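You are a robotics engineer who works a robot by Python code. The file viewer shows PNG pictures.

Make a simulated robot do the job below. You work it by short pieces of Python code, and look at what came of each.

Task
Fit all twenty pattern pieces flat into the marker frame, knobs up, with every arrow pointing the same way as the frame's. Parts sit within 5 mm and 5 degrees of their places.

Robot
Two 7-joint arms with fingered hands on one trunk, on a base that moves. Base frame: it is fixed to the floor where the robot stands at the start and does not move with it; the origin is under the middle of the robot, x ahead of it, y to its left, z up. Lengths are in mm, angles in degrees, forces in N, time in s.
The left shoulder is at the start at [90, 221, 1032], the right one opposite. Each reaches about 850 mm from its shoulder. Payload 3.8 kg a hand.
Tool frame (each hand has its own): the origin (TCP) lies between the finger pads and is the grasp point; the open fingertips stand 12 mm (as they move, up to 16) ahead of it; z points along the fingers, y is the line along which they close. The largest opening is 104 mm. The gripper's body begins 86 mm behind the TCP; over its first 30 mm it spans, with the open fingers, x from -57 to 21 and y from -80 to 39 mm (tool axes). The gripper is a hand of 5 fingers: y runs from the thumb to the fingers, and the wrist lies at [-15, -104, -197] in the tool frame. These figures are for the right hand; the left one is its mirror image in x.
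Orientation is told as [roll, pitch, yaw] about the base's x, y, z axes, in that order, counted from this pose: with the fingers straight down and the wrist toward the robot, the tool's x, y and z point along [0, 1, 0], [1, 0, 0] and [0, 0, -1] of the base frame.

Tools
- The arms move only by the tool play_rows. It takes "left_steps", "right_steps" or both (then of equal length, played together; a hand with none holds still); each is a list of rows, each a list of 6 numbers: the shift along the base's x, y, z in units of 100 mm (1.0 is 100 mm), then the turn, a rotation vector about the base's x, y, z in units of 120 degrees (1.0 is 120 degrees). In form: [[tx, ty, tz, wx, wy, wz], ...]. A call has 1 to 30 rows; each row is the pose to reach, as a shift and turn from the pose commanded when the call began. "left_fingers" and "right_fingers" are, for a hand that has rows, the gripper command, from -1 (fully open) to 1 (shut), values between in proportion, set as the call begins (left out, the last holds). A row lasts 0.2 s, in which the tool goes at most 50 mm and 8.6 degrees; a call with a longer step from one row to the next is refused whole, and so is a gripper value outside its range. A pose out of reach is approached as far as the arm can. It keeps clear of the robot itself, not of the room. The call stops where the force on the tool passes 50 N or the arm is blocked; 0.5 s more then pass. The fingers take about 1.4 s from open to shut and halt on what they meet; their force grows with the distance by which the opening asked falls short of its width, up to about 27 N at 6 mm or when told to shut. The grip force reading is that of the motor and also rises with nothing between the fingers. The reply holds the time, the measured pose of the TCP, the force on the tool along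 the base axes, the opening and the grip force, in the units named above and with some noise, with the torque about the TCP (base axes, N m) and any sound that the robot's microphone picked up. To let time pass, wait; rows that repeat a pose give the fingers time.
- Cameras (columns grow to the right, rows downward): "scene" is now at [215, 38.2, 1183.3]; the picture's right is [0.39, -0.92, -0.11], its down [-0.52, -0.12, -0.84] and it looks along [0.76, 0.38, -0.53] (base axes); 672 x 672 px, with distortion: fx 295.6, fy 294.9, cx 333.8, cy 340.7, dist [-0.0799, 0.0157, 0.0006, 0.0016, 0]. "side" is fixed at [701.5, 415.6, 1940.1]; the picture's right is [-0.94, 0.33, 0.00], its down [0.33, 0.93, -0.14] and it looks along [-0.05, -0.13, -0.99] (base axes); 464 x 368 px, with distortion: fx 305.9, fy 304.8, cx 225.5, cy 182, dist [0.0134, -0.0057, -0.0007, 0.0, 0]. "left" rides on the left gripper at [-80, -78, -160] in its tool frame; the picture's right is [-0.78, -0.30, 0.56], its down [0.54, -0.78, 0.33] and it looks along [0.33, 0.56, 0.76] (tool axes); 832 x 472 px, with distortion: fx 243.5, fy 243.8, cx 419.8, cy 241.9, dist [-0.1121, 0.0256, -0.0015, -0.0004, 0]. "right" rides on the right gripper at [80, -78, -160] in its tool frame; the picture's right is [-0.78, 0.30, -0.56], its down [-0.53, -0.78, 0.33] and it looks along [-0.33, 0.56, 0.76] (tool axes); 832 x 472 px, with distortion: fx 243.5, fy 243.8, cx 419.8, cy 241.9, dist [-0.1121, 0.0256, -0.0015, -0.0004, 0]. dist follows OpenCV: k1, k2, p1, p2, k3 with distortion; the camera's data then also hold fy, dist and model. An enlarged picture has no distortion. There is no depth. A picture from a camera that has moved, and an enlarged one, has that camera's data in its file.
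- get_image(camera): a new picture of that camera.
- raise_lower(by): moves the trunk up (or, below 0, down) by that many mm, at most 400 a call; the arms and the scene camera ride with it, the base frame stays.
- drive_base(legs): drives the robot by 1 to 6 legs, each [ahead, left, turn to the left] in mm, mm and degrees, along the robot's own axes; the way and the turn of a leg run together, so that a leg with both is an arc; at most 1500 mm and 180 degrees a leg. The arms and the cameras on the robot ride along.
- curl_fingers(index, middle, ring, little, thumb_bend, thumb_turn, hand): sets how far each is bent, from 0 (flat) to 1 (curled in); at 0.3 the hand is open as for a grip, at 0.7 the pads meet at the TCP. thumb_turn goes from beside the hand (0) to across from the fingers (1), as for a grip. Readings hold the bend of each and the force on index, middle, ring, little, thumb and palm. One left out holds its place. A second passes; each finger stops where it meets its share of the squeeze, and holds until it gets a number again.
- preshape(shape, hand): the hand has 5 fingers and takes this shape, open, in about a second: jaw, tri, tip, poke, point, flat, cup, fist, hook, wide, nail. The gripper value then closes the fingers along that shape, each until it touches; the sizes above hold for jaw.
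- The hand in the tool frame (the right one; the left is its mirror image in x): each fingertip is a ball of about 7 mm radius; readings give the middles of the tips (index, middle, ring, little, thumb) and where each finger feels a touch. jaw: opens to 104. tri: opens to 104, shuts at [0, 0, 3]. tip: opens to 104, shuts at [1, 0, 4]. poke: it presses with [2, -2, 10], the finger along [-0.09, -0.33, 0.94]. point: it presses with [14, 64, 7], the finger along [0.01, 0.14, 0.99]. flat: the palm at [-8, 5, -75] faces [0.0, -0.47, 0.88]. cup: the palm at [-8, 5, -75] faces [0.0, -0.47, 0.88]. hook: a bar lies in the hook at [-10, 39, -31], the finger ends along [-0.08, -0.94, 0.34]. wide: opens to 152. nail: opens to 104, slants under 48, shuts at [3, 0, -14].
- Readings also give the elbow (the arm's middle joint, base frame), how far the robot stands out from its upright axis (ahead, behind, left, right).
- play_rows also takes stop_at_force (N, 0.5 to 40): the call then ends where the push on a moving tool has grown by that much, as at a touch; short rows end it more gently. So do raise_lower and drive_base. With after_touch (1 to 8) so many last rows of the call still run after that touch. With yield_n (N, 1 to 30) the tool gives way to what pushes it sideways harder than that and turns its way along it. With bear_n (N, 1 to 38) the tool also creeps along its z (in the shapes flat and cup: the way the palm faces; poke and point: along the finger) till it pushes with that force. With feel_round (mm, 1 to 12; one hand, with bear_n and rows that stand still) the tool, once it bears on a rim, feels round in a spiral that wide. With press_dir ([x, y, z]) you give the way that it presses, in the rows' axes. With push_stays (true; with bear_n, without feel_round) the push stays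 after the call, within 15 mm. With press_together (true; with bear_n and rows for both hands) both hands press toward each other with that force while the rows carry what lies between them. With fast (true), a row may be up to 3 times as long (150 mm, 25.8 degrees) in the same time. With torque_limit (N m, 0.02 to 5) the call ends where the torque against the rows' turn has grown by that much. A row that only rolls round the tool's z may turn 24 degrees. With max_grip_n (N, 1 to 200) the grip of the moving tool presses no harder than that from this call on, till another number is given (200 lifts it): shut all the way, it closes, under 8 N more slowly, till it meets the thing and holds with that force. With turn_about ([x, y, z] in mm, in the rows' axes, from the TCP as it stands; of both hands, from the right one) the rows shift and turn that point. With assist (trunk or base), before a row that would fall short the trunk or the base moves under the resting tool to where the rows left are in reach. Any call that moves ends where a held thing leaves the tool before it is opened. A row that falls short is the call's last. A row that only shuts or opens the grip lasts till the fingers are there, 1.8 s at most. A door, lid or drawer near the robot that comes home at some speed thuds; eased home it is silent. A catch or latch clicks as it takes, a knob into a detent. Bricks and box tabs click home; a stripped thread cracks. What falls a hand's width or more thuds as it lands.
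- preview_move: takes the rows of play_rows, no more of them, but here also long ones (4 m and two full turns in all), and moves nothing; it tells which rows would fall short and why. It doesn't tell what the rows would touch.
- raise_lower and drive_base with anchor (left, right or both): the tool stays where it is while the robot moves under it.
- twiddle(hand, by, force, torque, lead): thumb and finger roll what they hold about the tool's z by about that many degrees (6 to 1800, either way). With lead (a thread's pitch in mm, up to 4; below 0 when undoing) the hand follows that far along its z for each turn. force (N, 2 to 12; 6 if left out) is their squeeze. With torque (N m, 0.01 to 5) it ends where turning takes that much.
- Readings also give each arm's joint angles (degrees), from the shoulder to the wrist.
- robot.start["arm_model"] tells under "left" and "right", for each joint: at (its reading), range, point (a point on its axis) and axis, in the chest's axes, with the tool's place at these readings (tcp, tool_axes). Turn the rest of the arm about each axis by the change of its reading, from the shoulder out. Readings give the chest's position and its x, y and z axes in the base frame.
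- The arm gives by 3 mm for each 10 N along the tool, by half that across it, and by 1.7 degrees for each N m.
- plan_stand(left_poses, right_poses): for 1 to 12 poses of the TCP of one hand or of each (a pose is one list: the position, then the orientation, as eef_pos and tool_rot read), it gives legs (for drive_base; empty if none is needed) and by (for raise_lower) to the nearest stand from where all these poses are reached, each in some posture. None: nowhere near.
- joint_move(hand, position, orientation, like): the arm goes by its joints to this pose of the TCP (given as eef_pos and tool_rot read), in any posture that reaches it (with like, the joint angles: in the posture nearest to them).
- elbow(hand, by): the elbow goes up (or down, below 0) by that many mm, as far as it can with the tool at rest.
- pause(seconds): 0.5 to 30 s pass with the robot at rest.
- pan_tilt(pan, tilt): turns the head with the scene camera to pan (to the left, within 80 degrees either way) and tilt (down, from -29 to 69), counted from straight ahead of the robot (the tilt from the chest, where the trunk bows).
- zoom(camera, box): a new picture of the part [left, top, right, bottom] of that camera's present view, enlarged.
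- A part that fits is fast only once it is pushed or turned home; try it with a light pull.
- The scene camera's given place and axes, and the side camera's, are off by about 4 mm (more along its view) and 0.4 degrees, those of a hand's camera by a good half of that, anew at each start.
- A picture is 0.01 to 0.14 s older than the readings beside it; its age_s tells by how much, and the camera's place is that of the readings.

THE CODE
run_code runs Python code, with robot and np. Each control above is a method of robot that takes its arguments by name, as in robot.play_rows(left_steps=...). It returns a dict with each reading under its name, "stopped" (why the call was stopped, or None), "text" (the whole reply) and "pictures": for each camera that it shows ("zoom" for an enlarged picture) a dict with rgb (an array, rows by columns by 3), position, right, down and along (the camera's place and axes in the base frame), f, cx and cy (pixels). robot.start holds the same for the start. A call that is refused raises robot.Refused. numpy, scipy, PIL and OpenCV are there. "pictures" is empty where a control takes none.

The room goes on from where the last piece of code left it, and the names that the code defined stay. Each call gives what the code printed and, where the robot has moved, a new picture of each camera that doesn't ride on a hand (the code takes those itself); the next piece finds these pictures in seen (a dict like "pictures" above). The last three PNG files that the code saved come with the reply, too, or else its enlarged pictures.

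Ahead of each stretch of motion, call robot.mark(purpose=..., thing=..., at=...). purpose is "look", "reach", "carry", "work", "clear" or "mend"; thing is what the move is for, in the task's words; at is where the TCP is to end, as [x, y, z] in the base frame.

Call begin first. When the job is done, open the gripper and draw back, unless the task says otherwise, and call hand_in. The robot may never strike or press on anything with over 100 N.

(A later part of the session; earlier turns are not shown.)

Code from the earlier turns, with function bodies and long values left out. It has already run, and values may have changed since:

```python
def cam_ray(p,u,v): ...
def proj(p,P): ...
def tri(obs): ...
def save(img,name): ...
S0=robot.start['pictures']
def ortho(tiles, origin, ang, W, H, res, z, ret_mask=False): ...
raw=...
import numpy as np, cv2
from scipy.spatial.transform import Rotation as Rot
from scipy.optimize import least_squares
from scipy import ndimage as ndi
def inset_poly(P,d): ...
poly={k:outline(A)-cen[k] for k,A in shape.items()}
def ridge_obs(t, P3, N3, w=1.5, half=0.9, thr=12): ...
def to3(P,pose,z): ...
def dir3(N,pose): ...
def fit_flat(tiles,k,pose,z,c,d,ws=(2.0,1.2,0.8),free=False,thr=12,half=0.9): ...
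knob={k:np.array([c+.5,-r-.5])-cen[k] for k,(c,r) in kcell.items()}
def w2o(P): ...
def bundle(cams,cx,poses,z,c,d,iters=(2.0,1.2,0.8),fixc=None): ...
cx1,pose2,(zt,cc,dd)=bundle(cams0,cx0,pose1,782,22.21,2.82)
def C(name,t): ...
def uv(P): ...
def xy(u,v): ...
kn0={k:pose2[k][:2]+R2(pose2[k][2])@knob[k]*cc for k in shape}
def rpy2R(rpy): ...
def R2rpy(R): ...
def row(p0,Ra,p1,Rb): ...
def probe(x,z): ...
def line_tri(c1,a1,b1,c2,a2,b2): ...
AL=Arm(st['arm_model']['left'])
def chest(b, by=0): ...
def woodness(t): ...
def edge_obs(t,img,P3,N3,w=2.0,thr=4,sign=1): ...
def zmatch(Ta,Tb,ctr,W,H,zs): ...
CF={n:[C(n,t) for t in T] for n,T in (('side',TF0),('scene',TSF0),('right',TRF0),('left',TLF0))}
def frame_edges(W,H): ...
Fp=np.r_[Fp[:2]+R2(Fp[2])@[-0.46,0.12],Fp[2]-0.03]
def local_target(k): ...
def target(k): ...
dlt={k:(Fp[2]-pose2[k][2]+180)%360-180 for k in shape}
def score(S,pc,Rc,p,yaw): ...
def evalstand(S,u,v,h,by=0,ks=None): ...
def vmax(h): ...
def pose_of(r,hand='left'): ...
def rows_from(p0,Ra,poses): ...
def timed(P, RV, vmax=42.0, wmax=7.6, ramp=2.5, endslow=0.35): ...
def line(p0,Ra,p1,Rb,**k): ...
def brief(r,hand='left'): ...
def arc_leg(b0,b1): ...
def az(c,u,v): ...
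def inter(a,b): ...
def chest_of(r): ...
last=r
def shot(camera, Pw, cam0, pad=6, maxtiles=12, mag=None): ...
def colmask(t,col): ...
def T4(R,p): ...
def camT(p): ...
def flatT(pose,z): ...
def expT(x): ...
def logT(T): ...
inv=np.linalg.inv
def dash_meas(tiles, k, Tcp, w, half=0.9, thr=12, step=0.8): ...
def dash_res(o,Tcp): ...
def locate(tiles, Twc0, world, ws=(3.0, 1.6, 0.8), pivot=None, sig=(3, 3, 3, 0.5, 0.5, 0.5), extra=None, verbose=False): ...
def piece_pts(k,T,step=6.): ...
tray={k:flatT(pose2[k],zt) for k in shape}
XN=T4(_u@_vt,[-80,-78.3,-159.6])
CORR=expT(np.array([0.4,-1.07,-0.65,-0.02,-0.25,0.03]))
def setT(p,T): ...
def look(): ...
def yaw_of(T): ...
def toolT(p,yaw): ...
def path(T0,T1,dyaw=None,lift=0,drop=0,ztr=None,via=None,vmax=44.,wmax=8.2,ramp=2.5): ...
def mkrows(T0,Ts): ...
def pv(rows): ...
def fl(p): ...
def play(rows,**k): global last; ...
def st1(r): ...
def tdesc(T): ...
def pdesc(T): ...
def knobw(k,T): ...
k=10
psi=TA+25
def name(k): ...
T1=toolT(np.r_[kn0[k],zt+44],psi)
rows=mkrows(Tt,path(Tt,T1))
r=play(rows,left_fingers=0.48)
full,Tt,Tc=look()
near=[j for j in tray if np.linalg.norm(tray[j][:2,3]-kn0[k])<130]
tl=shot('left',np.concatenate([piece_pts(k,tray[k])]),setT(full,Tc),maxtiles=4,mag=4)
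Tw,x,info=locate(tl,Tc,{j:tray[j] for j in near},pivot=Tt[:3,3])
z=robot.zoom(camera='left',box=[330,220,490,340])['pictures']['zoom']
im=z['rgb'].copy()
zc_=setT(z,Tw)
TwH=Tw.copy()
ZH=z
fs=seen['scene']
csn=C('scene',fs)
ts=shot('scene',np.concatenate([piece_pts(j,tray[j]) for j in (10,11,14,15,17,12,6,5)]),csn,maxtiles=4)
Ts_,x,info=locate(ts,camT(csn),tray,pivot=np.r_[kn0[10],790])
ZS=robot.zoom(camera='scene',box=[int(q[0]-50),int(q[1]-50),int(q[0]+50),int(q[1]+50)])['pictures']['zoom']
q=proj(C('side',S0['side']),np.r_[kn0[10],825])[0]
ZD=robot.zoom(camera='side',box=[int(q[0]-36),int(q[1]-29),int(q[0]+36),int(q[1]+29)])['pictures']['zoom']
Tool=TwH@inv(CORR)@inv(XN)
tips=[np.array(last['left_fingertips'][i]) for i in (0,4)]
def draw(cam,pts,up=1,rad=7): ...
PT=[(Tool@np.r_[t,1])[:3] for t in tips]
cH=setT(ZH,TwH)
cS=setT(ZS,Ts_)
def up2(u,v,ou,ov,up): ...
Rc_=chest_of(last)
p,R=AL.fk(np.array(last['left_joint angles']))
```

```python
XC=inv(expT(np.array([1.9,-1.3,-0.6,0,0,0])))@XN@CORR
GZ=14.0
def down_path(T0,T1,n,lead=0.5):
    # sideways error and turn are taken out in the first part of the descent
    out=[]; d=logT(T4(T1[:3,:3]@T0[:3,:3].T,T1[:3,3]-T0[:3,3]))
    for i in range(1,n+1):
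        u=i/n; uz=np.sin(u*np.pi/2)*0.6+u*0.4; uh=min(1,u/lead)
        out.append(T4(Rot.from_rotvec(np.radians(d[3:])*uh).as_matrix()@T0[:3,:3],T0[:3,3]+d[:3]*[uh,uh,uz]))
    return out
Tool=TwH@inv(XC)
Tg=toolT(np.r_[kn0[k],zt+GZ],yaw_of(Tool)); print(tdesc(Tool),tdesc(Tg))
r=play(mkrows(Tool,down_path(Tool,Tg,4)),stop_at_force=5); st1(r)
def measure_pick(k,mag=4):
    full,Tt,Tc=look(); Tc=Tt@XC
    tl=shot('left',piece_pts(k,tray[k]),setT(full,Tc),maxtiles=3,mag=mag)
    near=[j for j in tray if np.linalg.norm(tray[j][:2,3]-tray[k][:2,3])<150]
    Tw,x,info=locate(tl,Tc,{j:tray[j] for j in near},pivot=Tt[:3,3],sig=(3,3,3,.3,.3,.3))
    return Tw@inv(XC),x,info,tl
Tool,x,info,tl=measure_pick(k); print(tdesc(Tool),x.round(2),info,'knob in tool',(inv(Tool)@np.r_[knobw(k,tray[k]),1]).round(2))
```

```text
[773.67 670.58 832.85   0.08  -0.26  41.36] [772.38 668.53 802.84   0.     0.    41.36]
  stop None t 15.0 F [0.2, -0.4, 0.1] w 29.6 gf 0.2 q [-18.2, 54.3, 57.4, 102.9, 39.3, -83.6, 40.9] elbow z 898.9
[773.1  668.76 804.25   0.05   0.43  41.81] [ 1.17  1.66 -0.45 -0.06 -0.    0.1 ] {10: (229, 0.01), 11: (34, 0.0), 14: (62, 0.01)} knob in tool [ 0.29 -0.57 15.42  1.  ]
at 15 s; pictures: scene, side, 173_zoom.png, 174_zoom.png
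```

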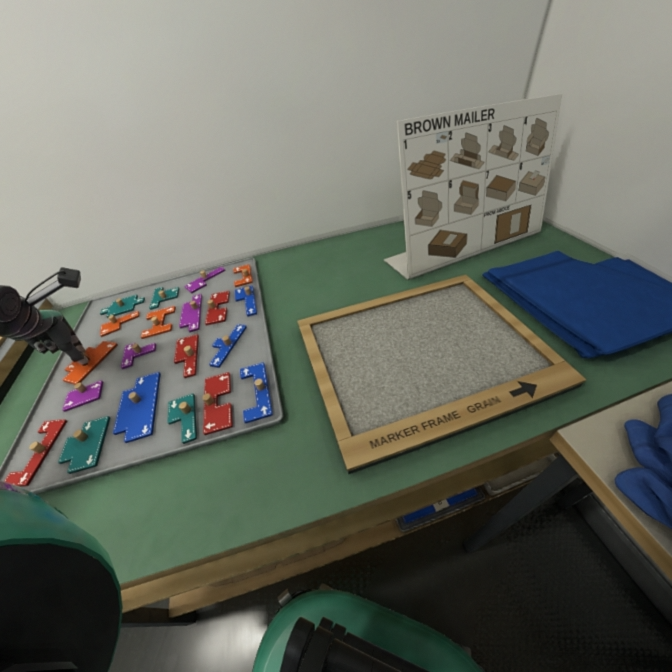

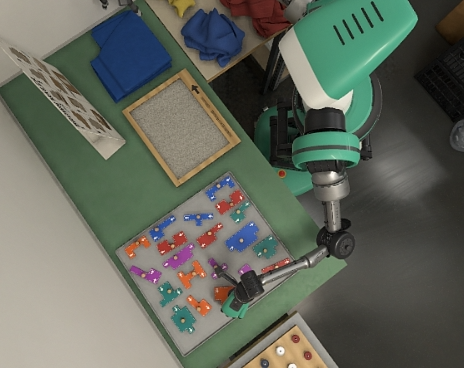

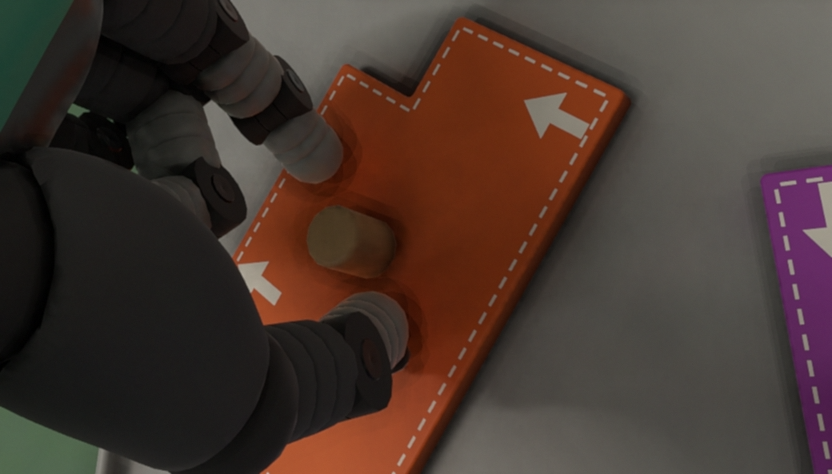

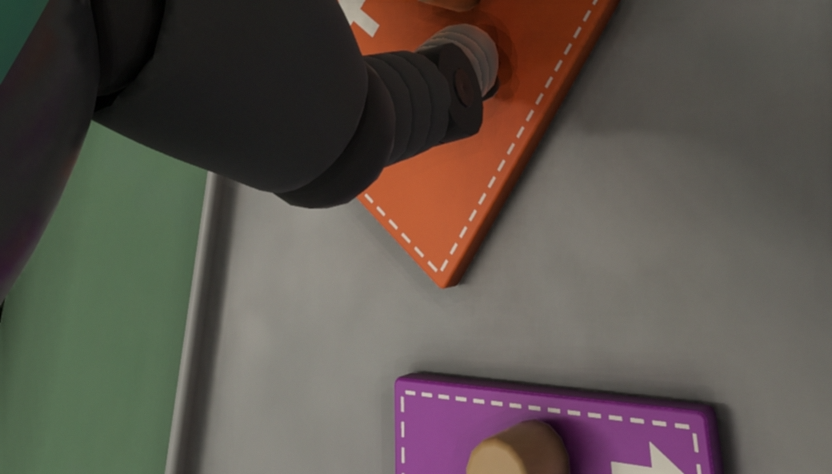

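```python
rw=[0,0,-0.013,0,0,0]
r=play([rw]*4,left_fingers=1,max_grip_n=10); st1(r); print(r['left_fingertips'],r['left_finger forces']); print(r['text'][-600:])
def fit_held(tiles,k,Tcp0,ws=(3.0,1.6,0.8),sig=(3,3,3,2,2,3)):
    K=T4(np.eye(3),np.r_[knob[k]*cc,10]); Ki=inv(K); x=np.zeros(6)
    TT=lambda x:Tcp0@K@expT(x)@Ki
    for w in ws:
        o=dash_meas(tiles,k,TT(x),w)
        if o is None: return Tcp0,None
        r=least_squares(lambda x:np.r_[dash_res(o,TT(x))/0.08,x/np.array(sig)],x,loss='cauchy',f_scale=max(1,w*3)); x=r.x
    cov=np.linalg.inv(r.jac.T@r.jac)
    return TT(x),dict(n=len(o[0]),mad=round(float(np.median(np.abs(dash_res(o,TT(x))))),3),sd=np.sqrt(np.diag(cov)).round(2).tolist(),x=x.round(2).tolist())
def inhand(k,Tcp):
    Ttp=XC@Tcp; return 'knob base in tool %s tilt %s'%((Ttp@np.r_[knob[k]*cc,0,1])[:3].round(2),np.degrees(Ttp[:2,2]).round(2))
full,Tt,Tc=look(); Tc=Tt@XC
tl=shot('left',piece_pts(k,tray[k]),setT(full,Tc),maxtiles=3,mag=4)
Tw,x,info=locate(tl,Tc,{j:tray[j] for j in (11,14,5,6)},pivot=Tt[:3,3],sig=(3,3,3,.3,.3,.3)); print(tdesc(Tw@inv(XC)),x.round(2),info)
Tcp,inf=fit_held(tl,k,inv(Tool@XC)@tray[k]); print(inf,inhand(k,Tcp)); print(pdesc(Tw@Tcp),pdesc(tray[k]))
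save(tl[0]['rgb'],'a.png')
```

```text
stop None t 16.3 F [0.4, 0.3, 0.1] w 9.9 gf 10.1 q [-18.2, 54.3, 57.3, 102.8, 39.2, -83.4, 40.9] elbow z 898.9
[[-1.1, 9.2, 4.3], [9.2, -3.4, -46.5], [24.6, -6.9, -56.0], [35.7, -7.8, -62.4], [0.3, -14.6, 2.8]] [2.5, 0.0, 0.0, 0.1, 2.5, 0.0]
 0.1, 0.1, 0.1, 0.1]
right_fingertips: [[6.4, 57.9, 2.2], [-10.5, 57.9, 4.4], [-27.5, 58.5, 0.5], [-43.1, 56.9, -19.1], [-0.5, -59.2, 2.4]]
right_joint angles: [118.8, 33.1, -79.6, 54.3, -111.8, 78.9, -147.2]
right_elbow: [381.8, -294.1, 1093.5]
left joints allow a turn about the tool's z of: [110.0, -80.0]
trunk travel left (down, up): [-125.0, 331.0]
robot x, y, heading: [187.1, 159.4, -20.9]
stands out: [820.0, 362.0, 734.0, 423.0]
chest position: [235.9, 141.7, 1042.2]
chest axes: [[0.8959, -0.3423, -0.2833], [0.3569, 0.9341, -0.0001], [0.2646, -0.1011, 0.959]]
head pan, tilt: [21.9, 29.9]
[773.39 668.58 802.96   0.04   0.38  41.83] [ 1.17  1.86 -0.59 -0.01 -0.04  0.15] {11: (33, 0.0), 14: (60, 0.0)}
{'n': 232, 'mad': 0.011, 'sd': [0.03, 0.03, 0.05, 0.08, 0.04, 0.04], 'x': [-0.44, 0.62, 1.29, 0.01, 0.05, -0.2]} knob base in tool [ 0.59 -1.29 14.14] tilt [ 0.06 -0.39]
[771.01 664.84 788.84  -0.03   0.01  73.75] [771.44 665.26 788.84   0.     0.    73.93]
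at 16 s; pictures: scene, side, a.png
```

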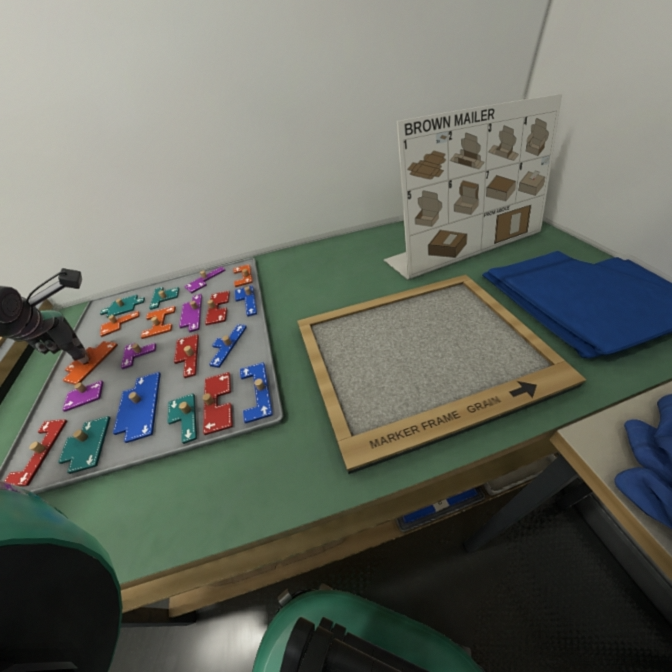

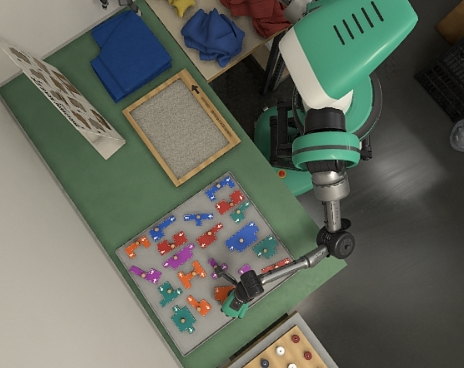

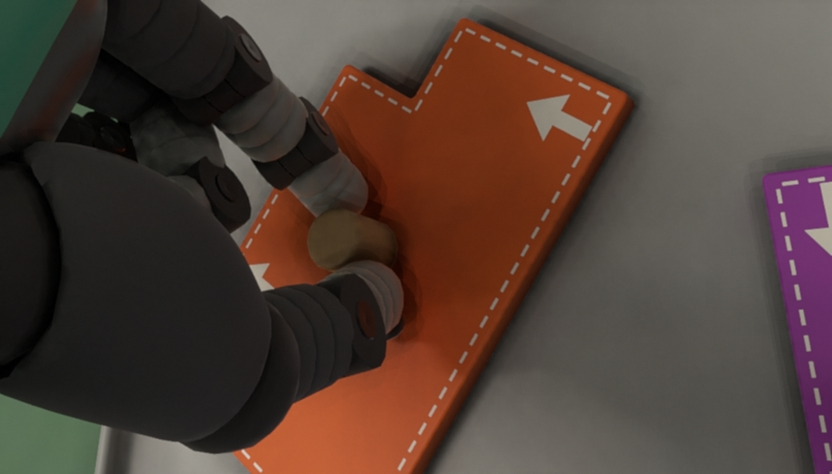

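```python
ZF=789.3; ZP=795.3; FRES=0.3; FW,FH=340.2,252.0
def gray(im): return im.astype(np.float32).mean(2)
def bandp(g): return cv2.GaussianBlur(g,(0,0),1.6)-cv2.GaussianBlur(g,(0,0),10)
FMAP=bandp(gray(ortho(CF['side'],Fp[:2],Fp[2]+90,FW,FH,FRES,ZF)))
placed={}
lib9=r'''
def free_mask(skip=None):
    m=np.zeros(FMAP.shape,np.uint8); ny,nx=m.shape
    def px(P): return np.c_[P[:,0]/FRES+(nx-1)/2,-P[:,1]/FRES+(ny-1)/2].round().astype(np.int32)
    cv2.fillPoly(m,[px(np.array([[-1,-1],[1,-1],[1,1],[-1,1]])*[166-8,122-8])],1)
    for j in placed:
        cv2.fillPoly(m,[px(inset_poly(poly[j]*cc,-7)+local_target(j))],0)
    return m
def felt_extra(tiles,Twc,w):
    TT=[setT(t,Twc) for t in tiles]
    im,mk=ortho(TT,Fp[:2],Fp[2]+90,FW,FH,FRES,ZF,True)
    sat=cv2.cvtColor(cv2.GaussianBlur(im,(0,0),2),cv2.COLOR_RGB2HSV)[...,1]
    g=gray(im); B=bandp(g); ok=(free_mask()>0)&ndi.binary_erosion(mk,iterations=14)
    h=30; s=int(np.ceil((w*1.6+0.6)/FRES)); ny,nx=B.shape; Pm=[];Po=[]
    okc=cv2.erode(ok.astype(np.uint8),np.ones((2*h+1,2*h+1),np.uint8))
    for v in range(h+s,ny-h-s,24):
        for u in range(h+s,nx-h-s,24):
            if not okc[v,u]: continue
            r=cv2.matchTemplate(B[v-h-s:v+h+s+1,u-h-s:u+h+s+1],FMAP[v-h:v+h+1,u-h:u+h+1],cv2.TM_CCOEFF_NORMED)
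            _,mx,_,(a,b)=cv2.minMaxLoc(r)
            if mx<0.6 or a in (0,2*s) or b in (0,2*s): continue
            n=r[b-1:b+2,a-1:a+2].astype(float); gr=np.array([n[1,2]-n[1,0],n[2,1]-n[0,1]])/2
            Hh=np.array([[n[1,2]+n[1,0]-2*n[1,1],(n[2,2]-n[2,0]-n[0,2]+n[0,0])/4],[0,n[2,1]+n[0,1]-2*n[1,1]]]); Hh[1,0]=Hh[0,1]
            o=-np.linalg.solve(Hh,gr)
            if np.abs(o).max()>1.2: continue
            Pm.append((u,v)); Po.append((u+a-s+o[0],v+b-s+o[1]))
    if len(Pm)<3: return None
    def w3(Q): Q=np.array(Q,float); return to3(np.c_[(Q[:,0]-(nx-1)/2)*FRES,-(Q[:,1]-(ny-1)/2)*FRES],Fp,ZF)
    Pm=w3(Pm); D=(w3(Po)-Twc[:3,3])@Twc[:3,:3]
    def res(T):
        d=D@T[:3,:3].T; X=T[:3,3]+d*((ZF-T[2,3])/d[:,2])[:,None]; return ((X-Pm)[:,:2]).ravel()/0.06
    return res
def goalT(k,z=None): return flatT(goal.get(k,target(k)),ZP if z is None else z)
def perr(k,Twp):
    # error of a piece against its goal, in frame axes: knob dx,dy, top dz, tilt x,y, turn, worst outline point
    G=goalT(k); E=inv(G)@Twp; kb=np.r_[knob[k]*cc,0,1]; d=E@kb-kb
    V=np.c_[poly[k]*cc,np.zeros(len(poly[k])),np.ones(len(poly[k]))]; dv=(V@E.T-V)
    e=Rot.from_matrix(E[:3,:3]).as_euler('xyz',degrees=True)
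    return dict(dx=round(d[0],2),dy=round(d[1],2),dz=round(d[2],2),rx=round(e[0],2),ry=round(e[1],2),rz=round(e[2],2),worst=round(np.abs(dv[:,:2]).max(),2),zlo=round(dv[:,2].min(),2),zhi=round(dv[:,2].max(),2))
def fmt(d): return ' '.join('%s=%s'%(a,float(b)) for a,b in d.items())
'''
open('lib9.py','w').write(lib9); exec(lib9)
goal={}
# test felt localisation with the scene camera
fs=seen['scene']; csn=C('scene',fs)
gp=to3(np.array([(x,y) for x in np.arange(-160,161,20) for y in np.arange(-120,121,20)]),Fp,ZF)
ts=shot('scene',gp,csn,maxtiles=6); print(len(ts))
Ts2,x,info=locate(ts,camT(csn),{},pivot=np.r_[Fp[:2],790],extra=felt_extra); print(x.round(2),info,logT(inv(Ts_)@Ts2).round(2))
Tool=Tw@inv(XC); Ttp=XC@Tcp
T1=goalT(k,ZP+15)@inv(Ttp); print(tdesc(T1))
Ts=path(Tool,T1,dyaw=dlt[k],lift=26,drop=20,ztr=845); rows=mkrows(Tool,Ts); print(len(rows),pv(rows))
for T in Ts: print(tdesc(T),uv(T[:3,3]).round(0))
```

```text
5
[ 0.77 -0.41 -0.52  0.    0.03  0.04] {'felt': (1189, 0.43)} [ 0.37 -0.28 -0.03 -0.04 -0.02 -0.02]
[ 768.35  154.55  824.43    0.06    0.39 -105.3 ]
23 (True, 'every row is in reach')
[773.39 668.58 811.58   0.04   0.38  41.83] [-420.  932.]
[773.39 668.58 825.36   0.04   0.38  41.83] [-420.  932.]
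[773.28 657.37 836.27   0.04   0.38  38.35] [-409.  929.]
[773.01 630.44 843.57   0.04   0.38  30.44] [-383.  921.]
[772.74 602.53 848.06   0.04   0.38  22.37] [-357.  913.]
[772.46 574.43 851.27   0.04   0.38  14.3 ] [-330.  904.]
[772.19 546.22 853.72   0.04   0.38   6.23] [-303.  896.]
[771.91 517.92 855.62   0.04   0.38  -1.85] [-276.  888.]
[771.63 489.56 857.09   0.05   0.38  -9.92] [-249.  879.]
[771.35 461.15 858.21   0.05   0.38 -17.99] [-222.  871.]
[771.07 432.69 859.01   0.05   0.38 -26.06] [-194.  863.]
[770.79 404.19 859.53   0.05   0.38 -34.13] [-167.  854.]
[770.51 375.64 859.78   0.05   0.38 -42.2 ] [-140.  846.]
[770.23 347.07 859.75   0.05   0.38 -50.28] [-113.  837.]
[769.95 318.54 859.43   0.05   0.38 -58.35] [-85. 829.]
[769.68 290.05 858.81   0.06   0.38 -66.42] [-58. 820.]
[769.4  261.62 857.82   0.06   0.38 -74.49] [-31. 812.]
[769.12 233.25 856.37   0.06   0.38 -82.56] [ -4. 804.]
[768.84 204.99 854.26   0.06   0.38 -90.63] [ 23. 795.]
[768.57 176.91 850.91   0.06   0.39 -98.71] [ 50. 787.]
[ 768.35  155.47  845.11    0.06    0.39 -105.01] [ 71. 781.]
[ 768.35  154.55  831.75    0.06    0.39 -105.3 ] [ 71. 780.]
[ 768.35  154.55  824.43    0.06    0.39 -105.3 ] [ 71. 780.]
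at 16 s; pictures: scene, side, 183_zoom.png, 184_zoom.png, 185_zoom.png
```

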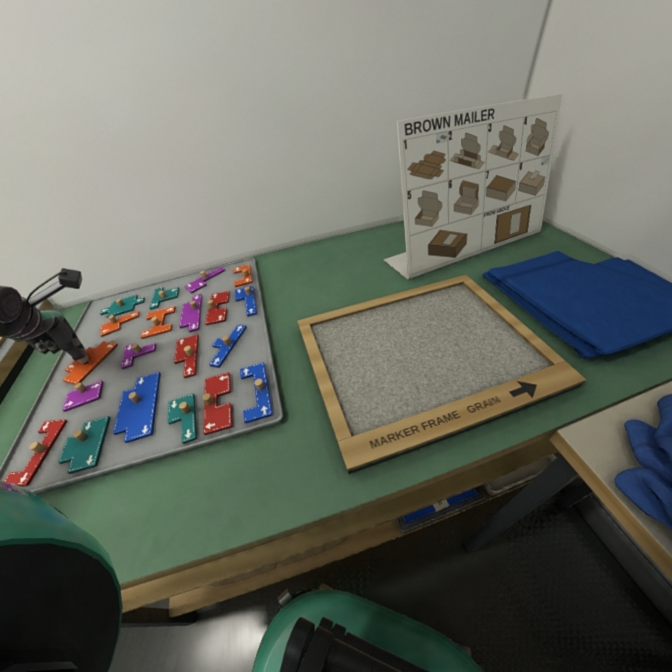

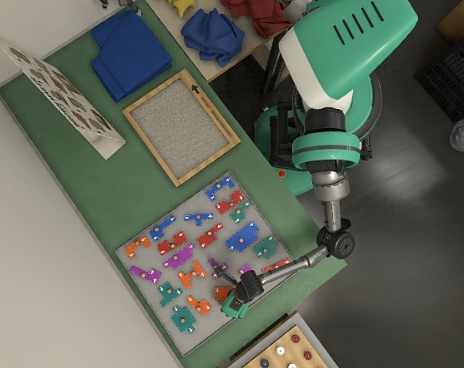

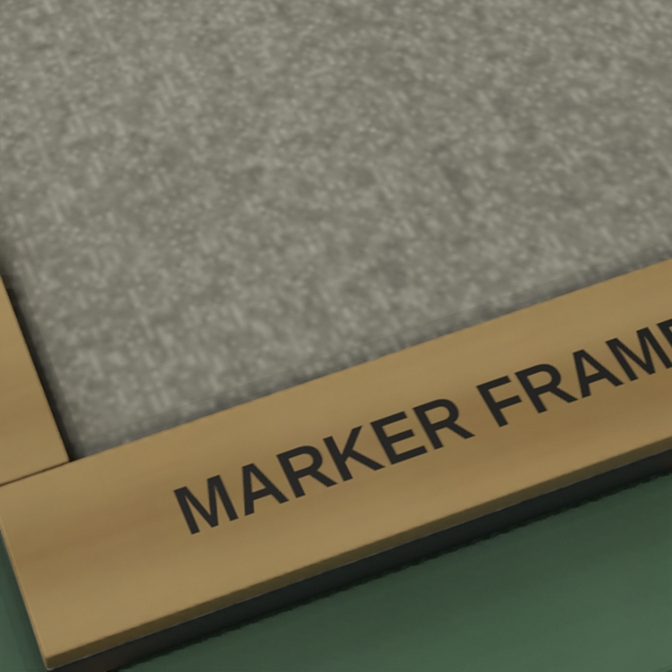

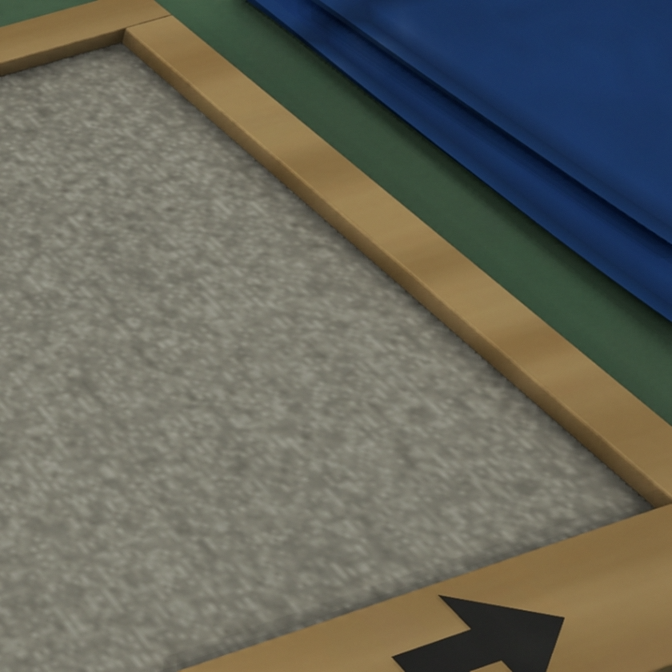

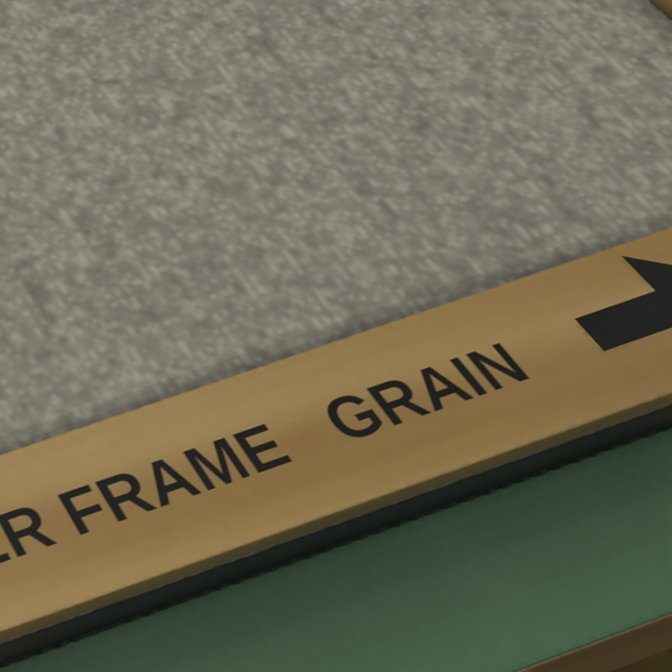

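```python
src=open('lib8.py').read()
src=src.replace("    s=np.r_[0,np.cumsum(np.maximum(np.maximum(dp/vl,dr/wmax),1e-6))]","    wl=np.minimum(wmax,wmax*np.maximum(0.4,0.4+(vl-14)/20))\n    s=np.r_[0,np.cumsum(np.maximum(np.maximum(dp/vl,dr/wl),1e-6))]")
open('lib8.py','w').write(src); exec(src)
HC=26
T1=goalT(k,ZP+HC)@inv(Ttp)
Ts=path(Tool,T1,dyaw=dlt[k],lift=26,drop=8,ztr=845); rows=mkrows(Tool,Ts); ok,t=pv(rows); print(len(rows),t)
assert ok
robot.mark(purpose='carry',thing=name(k),at=fl((goalT(k)@inv(Ttp))[:3,3]))
r=play(rows); st1(r); tray.pop(k)
def measure_place(k,Tcp,mag=4,show=True):
    full,Tt,Tc=look(); Tc=Tt@XC; cam=setT(full,Tc)
    ctr=(Tc@Tcp)[:3,3]
    tl=shot('left',piece_pts(k,Tc@Tcp),cam,maxtiles=3,mag=mag)
    wide=[robot.zoom(camera='left',box=b)['pictures']['zoom'] for b in ([380,90,710,277],[380,270,710,457])]
    Tw,x,info=locate(tl+wide,Tc,placed,pivot=Tt[:3,3],extra=felt_extra,sig=(3,3,3,.3,.3,.3))
    Tcp2,inf=fit_held(tl,k,Tcp)
    print('  cam',x.round(2),info); print('  held',inf,inhand(k,Tcp2)); e=perr(k,Tw@Tcp2); print('  ERR',fmt(e))
    if show: save(tl[0]['rgb'],'a.png'); save(full['rgb'],'b.png')
    return Tw,Tcp2,e,tl+wide
Tw,Tcp,e,tl=measure_place(k,Tcp); print(tdesc(Tw@inv(XC)),tdesc(T1))
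```

```text
22 every row is in reach
  stop None t 21.3 F [0.3, 0.0, -0.5] w 10.9 gf 10.4 q [-40.5, 126.8, 46.0, 94.0, 144.8, -55.5, -70.3] elbow z 1121.7
  cam [ 0.19  1.18 -0.75 -0.2  -0.05 -0.19] {'felt': (509, 0.39)}
  held {'n': 233, 'mad': 0.007, 'sd': [0.02, 0.03, 0.05, 0.09, 0.05, 0.04], 'x': [0.15, 0.18, 1.0, 1.53, 0.9, -1.79]} knob base in tool [ 0.97 -1.54 13.13] tilt [-0.78  1.17]
  ERR dx=-0.62 dy=-0.46 dz=25.08 rx=1.35 ry=0.68 rz=-2.23 worst=2.8 zlo=23.65 zhi=26.77
[ 767.31  154.95  833.51    0.05    0.09 -105.75] [ 768.35  154.55  835.43    0.06    0.39 -105.3 ]
at 21 s; pictures: scene, side, a.png, b.png
```

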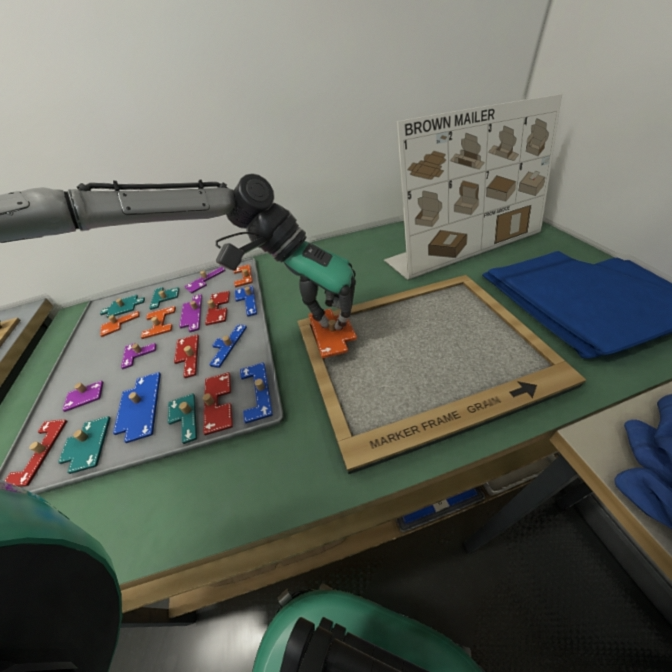

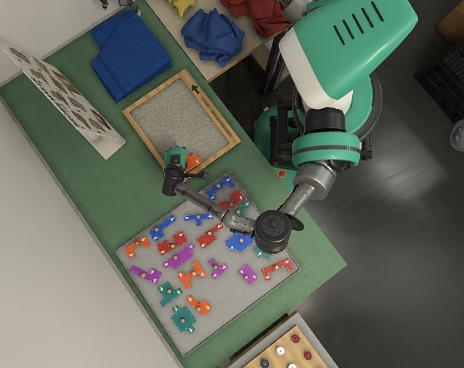

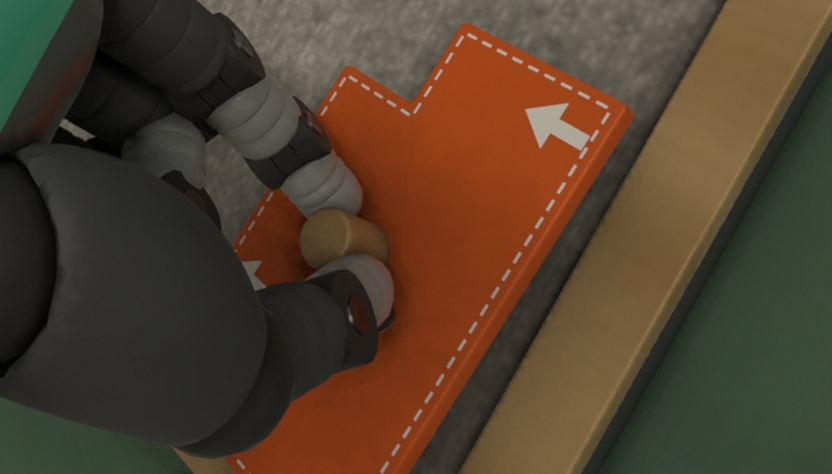

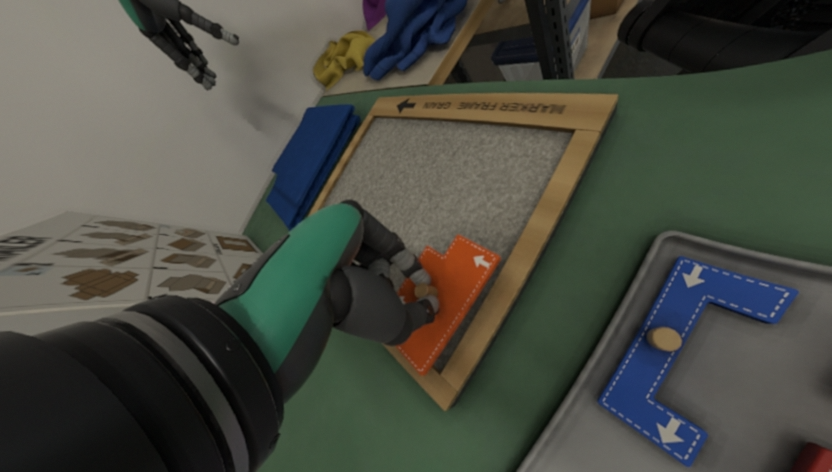

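```python
def move_piece(k,Tw,Tcp,h,n,lead=0.6,hold=0,**kw):
    Tool=Tw@inv(XC); T1=goalT(k,ZP+h)@inv(XC@Tcp)
    Ts=down_path(Tool,T1,n,lead); Ts+=[Ts[-1]]*hold
    r=play(mkrows(Tool,Ts),**kw); st1(r); return T1
T1=move_piece(k,Tw,Tcp,9.5,3)
Tw,Tcp,e,tl=measure_place(k,Tcp); print(tdesc(Tw@inv(XC))-tdesc(T1))
```

```text
stop None t 22.1 F [0.2, -1.5, -0.3] w 10.9 gf 10.5 q [-42.2, 126.3, 45.6, 94.4, 145.1, -52.9, -69.6] elbow z 1110.7
  cam [-0.29  2.58 -0.44  0.03  0.05  0.05] {'felt': (508, 0.4)}
  held {'n': 234, 'mad': 0.009, 'sd': [0.02, 0.03, 0.05, 0.08, 0.04, 0.04], 'x': [-0.0, 0.01, -0.01, 0.01, 0.03, 0.01]} knob base in tool [ 0.97 -1.55 13.14] tilt [-0.77  1.21]
  ERR dx=-0.16 dy=-2.09 dz=10.55 rx=0.06 ry=0.46 rz=0.37 worst=2.3 zlo=10.25 zhi=10.88
[-2.03 -0.56  1.05 -0.17  0.39  0.36]
at 22 s; pictures: scene, side, a.png, b.png
```

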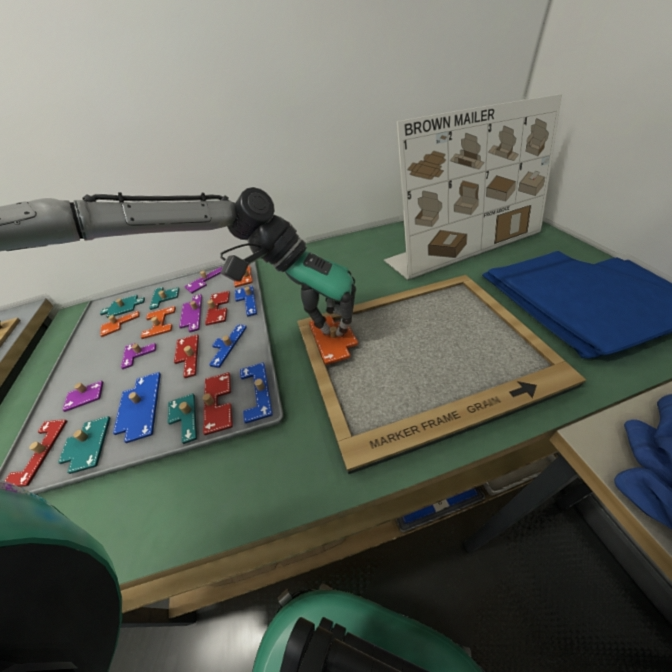

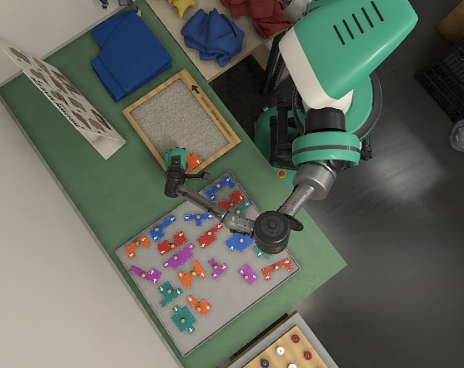

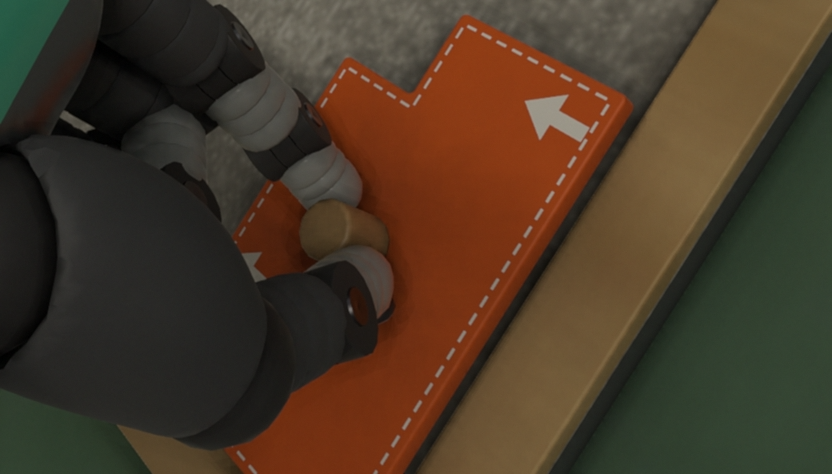

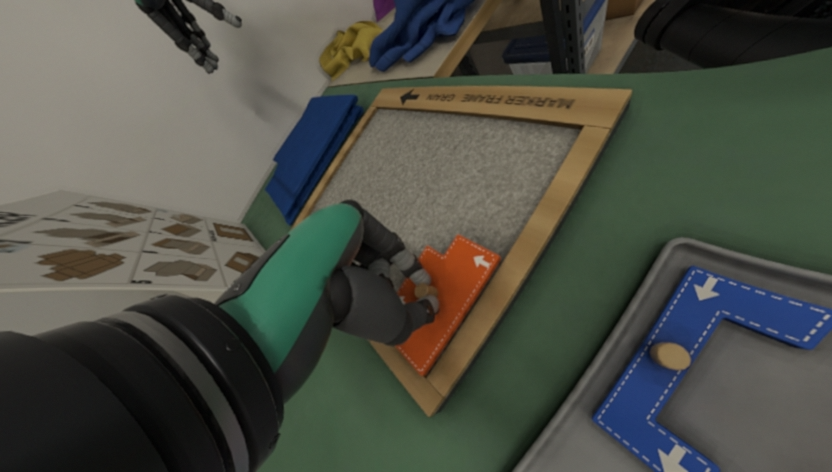

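```python
HIST=[]
def step(k,h,n,**kw):
    global Tw,Tcp,e,tl
    Ta=Tw@inv(XC); qa=np.array(last['left_joint angles']); ea=np.array(last['left_eef_pos'])
    T1=move_piece(k,Tw,Tcp,h,n,**kw)
    Tw,Tcp,e,tl=measure_place(k,Tcp); Tb=Tw@inv(XC); qb=np.array(last['left_joint angles'])
    HIST.append((Ta,T1,Tb,qa,qb)); print('  cmd',tdesc(T1)-tdesc(Ta),'miss',tdesc(Tb)-tdesc(T1),'dq',(qb-qa).round(1))
step(k,8.8,2)
```

```text
stop None t 22.8 F [0.6, 0.6, -0.9] w 10.9 gf 9.9 q [-43.0, 126.1, 46.1, 93.7, 145.6, -53.3, -71.0] elbow z 1110.2
  cam [ 1.07  2.27 -1.99 -0.04 -0.03  0.08] {'felt': (511, 0.39)}
  held {'n': 236, 'mad': 0.008, 'sd': [0.02, 0.03, 0.05, 0.08, 0.04, 0.04], 'x': [-0.0, 0.01, 0.0, -0.0, 0.01, -0.0]} knob base in tool [ 0.98 -1.56 13.14] tilt [-0.77  1.21]
  ERR dx=-0.53 dy=0.08 dz=7.95 rx=-0.09 ry=-0.01 rz=-0.17 worst=0.7 zlo=7.86 zhi=8.04
  cmd [ 2.02  0.56 -1.74  0.18 -0.43 -0.37] miss [-0.06  0.54 -0.85 -0.07 -0.06 -0.17] dq [-0.8 -0.2  0.5 -0.7  0.5 -0.4 -1.4]
at 23 s; pictures: scene, side, a.png, b.png
```

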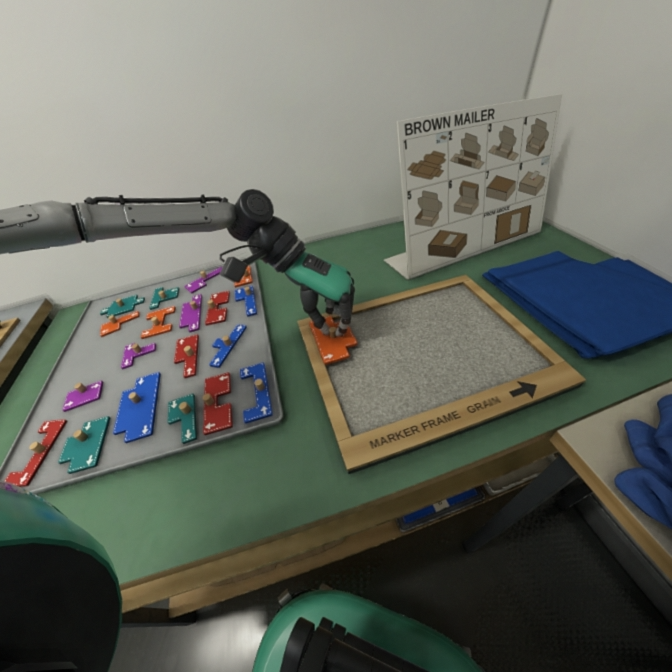

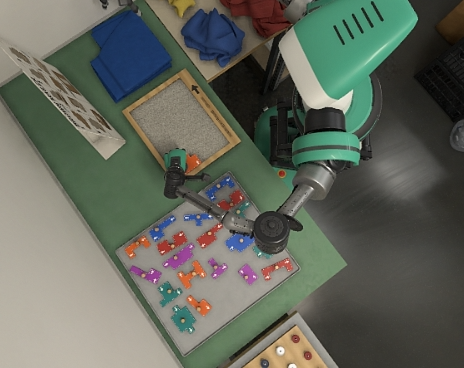

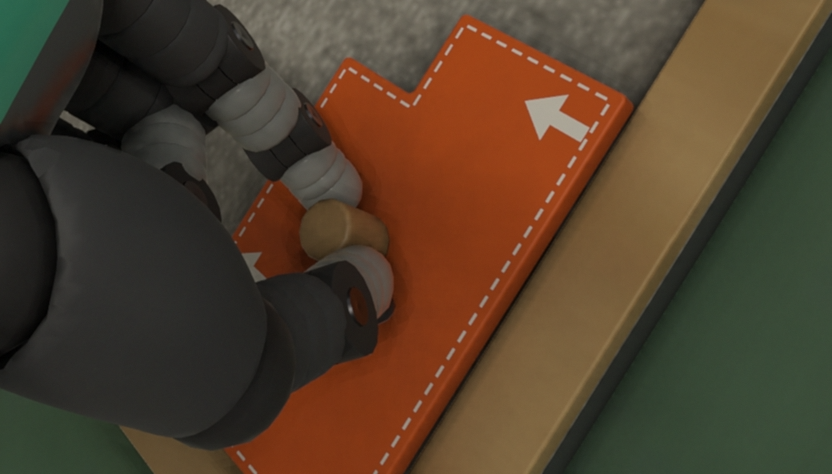

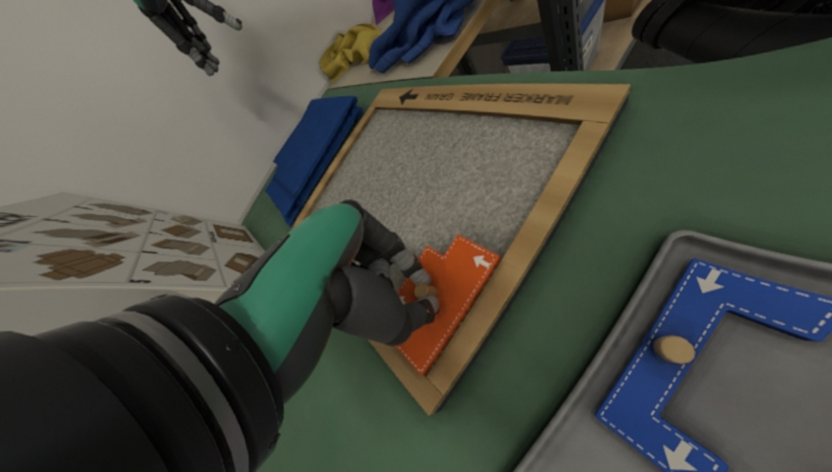

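```python
step(k,-1.0,4,lead=0.25,hold=1,stop_at_force=3); print(last['text'][:300])
```

```text
stop stopped in row 5 (left hand): the force on the tool changed by as much as was asked; the commanded pose now lies on the row's line, as far along as the tool got t 24.5 F [-0.4, 0.4, 1.1] w 10.9 gf 9.6 q [-44.1, 126.3, 46.2, 93.5, 145.5, -52.5, -71.5] elbow z 1106.4
  cam [ 0.79  2.12 -1.54 -0.02  0.06  0.04] {'felt': (478, 0.41)}
  held {'n': 229, 'mad': 0.011, 'sd': [0.03, 0.03, 0.05, 0.09, 0.04, 0.04], 'x': [-0.36, -0.47, 0.27, 0.07, -0.01, 0.36]} knob base in tool [ 0.39 -1.63 12.88] tilt [-0.83  1.24]
  ERR dx=-0.12 dy=-0.58 dz=0.14 rx=-0.01 ry=0.0 rz=0.19 worst=0.69 zlo=0.13 zhi=0.16
  cmd [ 0.06 -0.55 -8.96  0.07  0.06  0.17] miss [-0.04 -0.25  0.88 -0.07 -0.03 -0.17] dq [-1.1  0.2  0.1 -0.2 -0.1  0.8 -0.5]
time_s: 24.5
left_eef_pos: [768.2, 153.1, 810.8]
left_tool_rot: [-0.9, -1.1, -103.7]
left_contact_force: [-0.4, 0.4, 1.1]
left_ft_torque: [0.01, -0.05, -0.03]
left_gripper_width: 10.9
left_gripper_force: 9.6
left_shape: tip
left_bend: [0.68, 1.0, 1.0, 1.0, 0.64, 1.0]
left_finger forces: [8.7, 0.0, 0
at 25 s; pictures: scene, side, a.png, b.png
```

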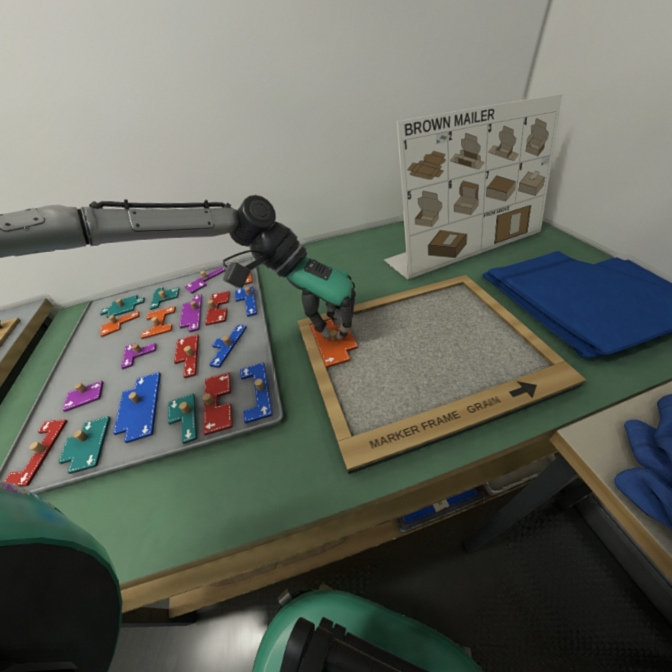

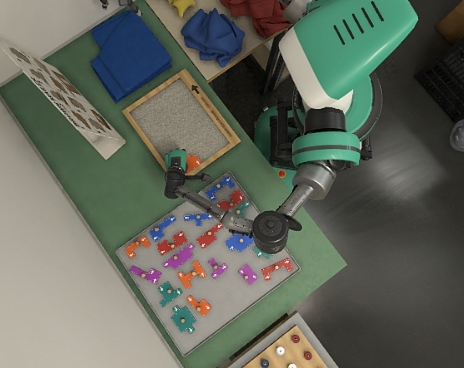

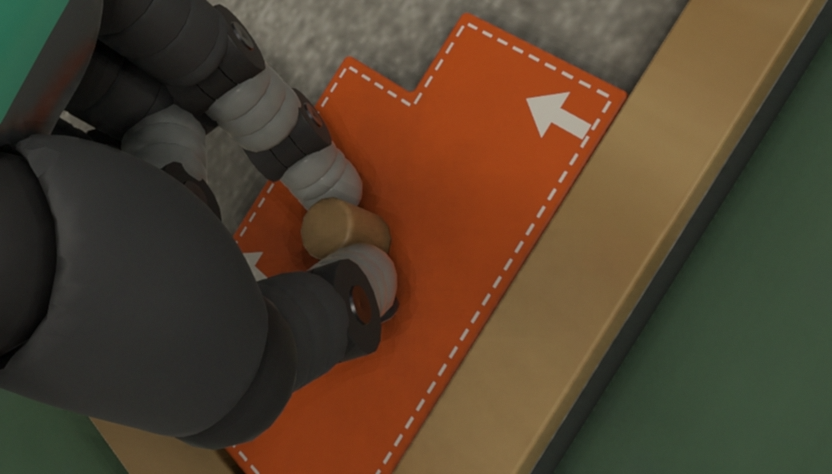

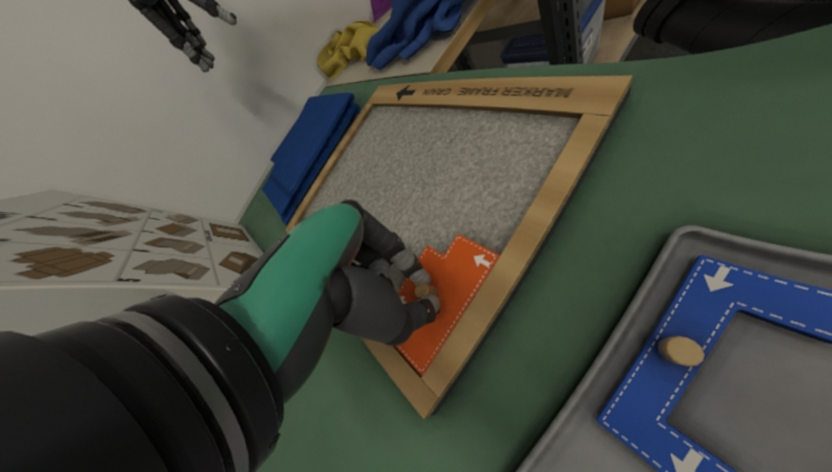

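```python
ZP=795.45
step(k,0.2,1,hold=1)
```

```text
stop None t 25.0 F [-0.6, 0.8, 1.1] w 10.9 gf 10.1 q [-44.1, 126.3, 46.2, 93.5, 145.5, -52.5, -71.5] elbow z 1106.4
  cam [ 0.79  2.12 -1.54 -0.02  0.05  0.04] {'felt': (478, 0.39)}
  held {'n': 232, 'mad': 0.011, 'sd': [0.02, 0.03, 0.04, 0.08, 0.04, 0.04], 'x': [-0.01, -0.0, -0.01, -0.01, 0.01, 0.01]} knob base in tool [ 0.39 -1.63 12.89] tilt [-0.81  1.24]
  ERR dx=-0.11 dy=-0.58 dz=-0.0 rx=-0.01 ry=0.0 rz=0.19 worst=0.69 zlo=-0.02 zhi=0.01
  cmd [ 0.59  0.05  0.21  0.01  0.   -0.19] miss [-0.58 -0.06 -0.19  0.    0.    0.18] dq [0. 0. 0. 0. 0. 0. 0.]
at 25 s; pictures: scene, side, a.png, b.png
```

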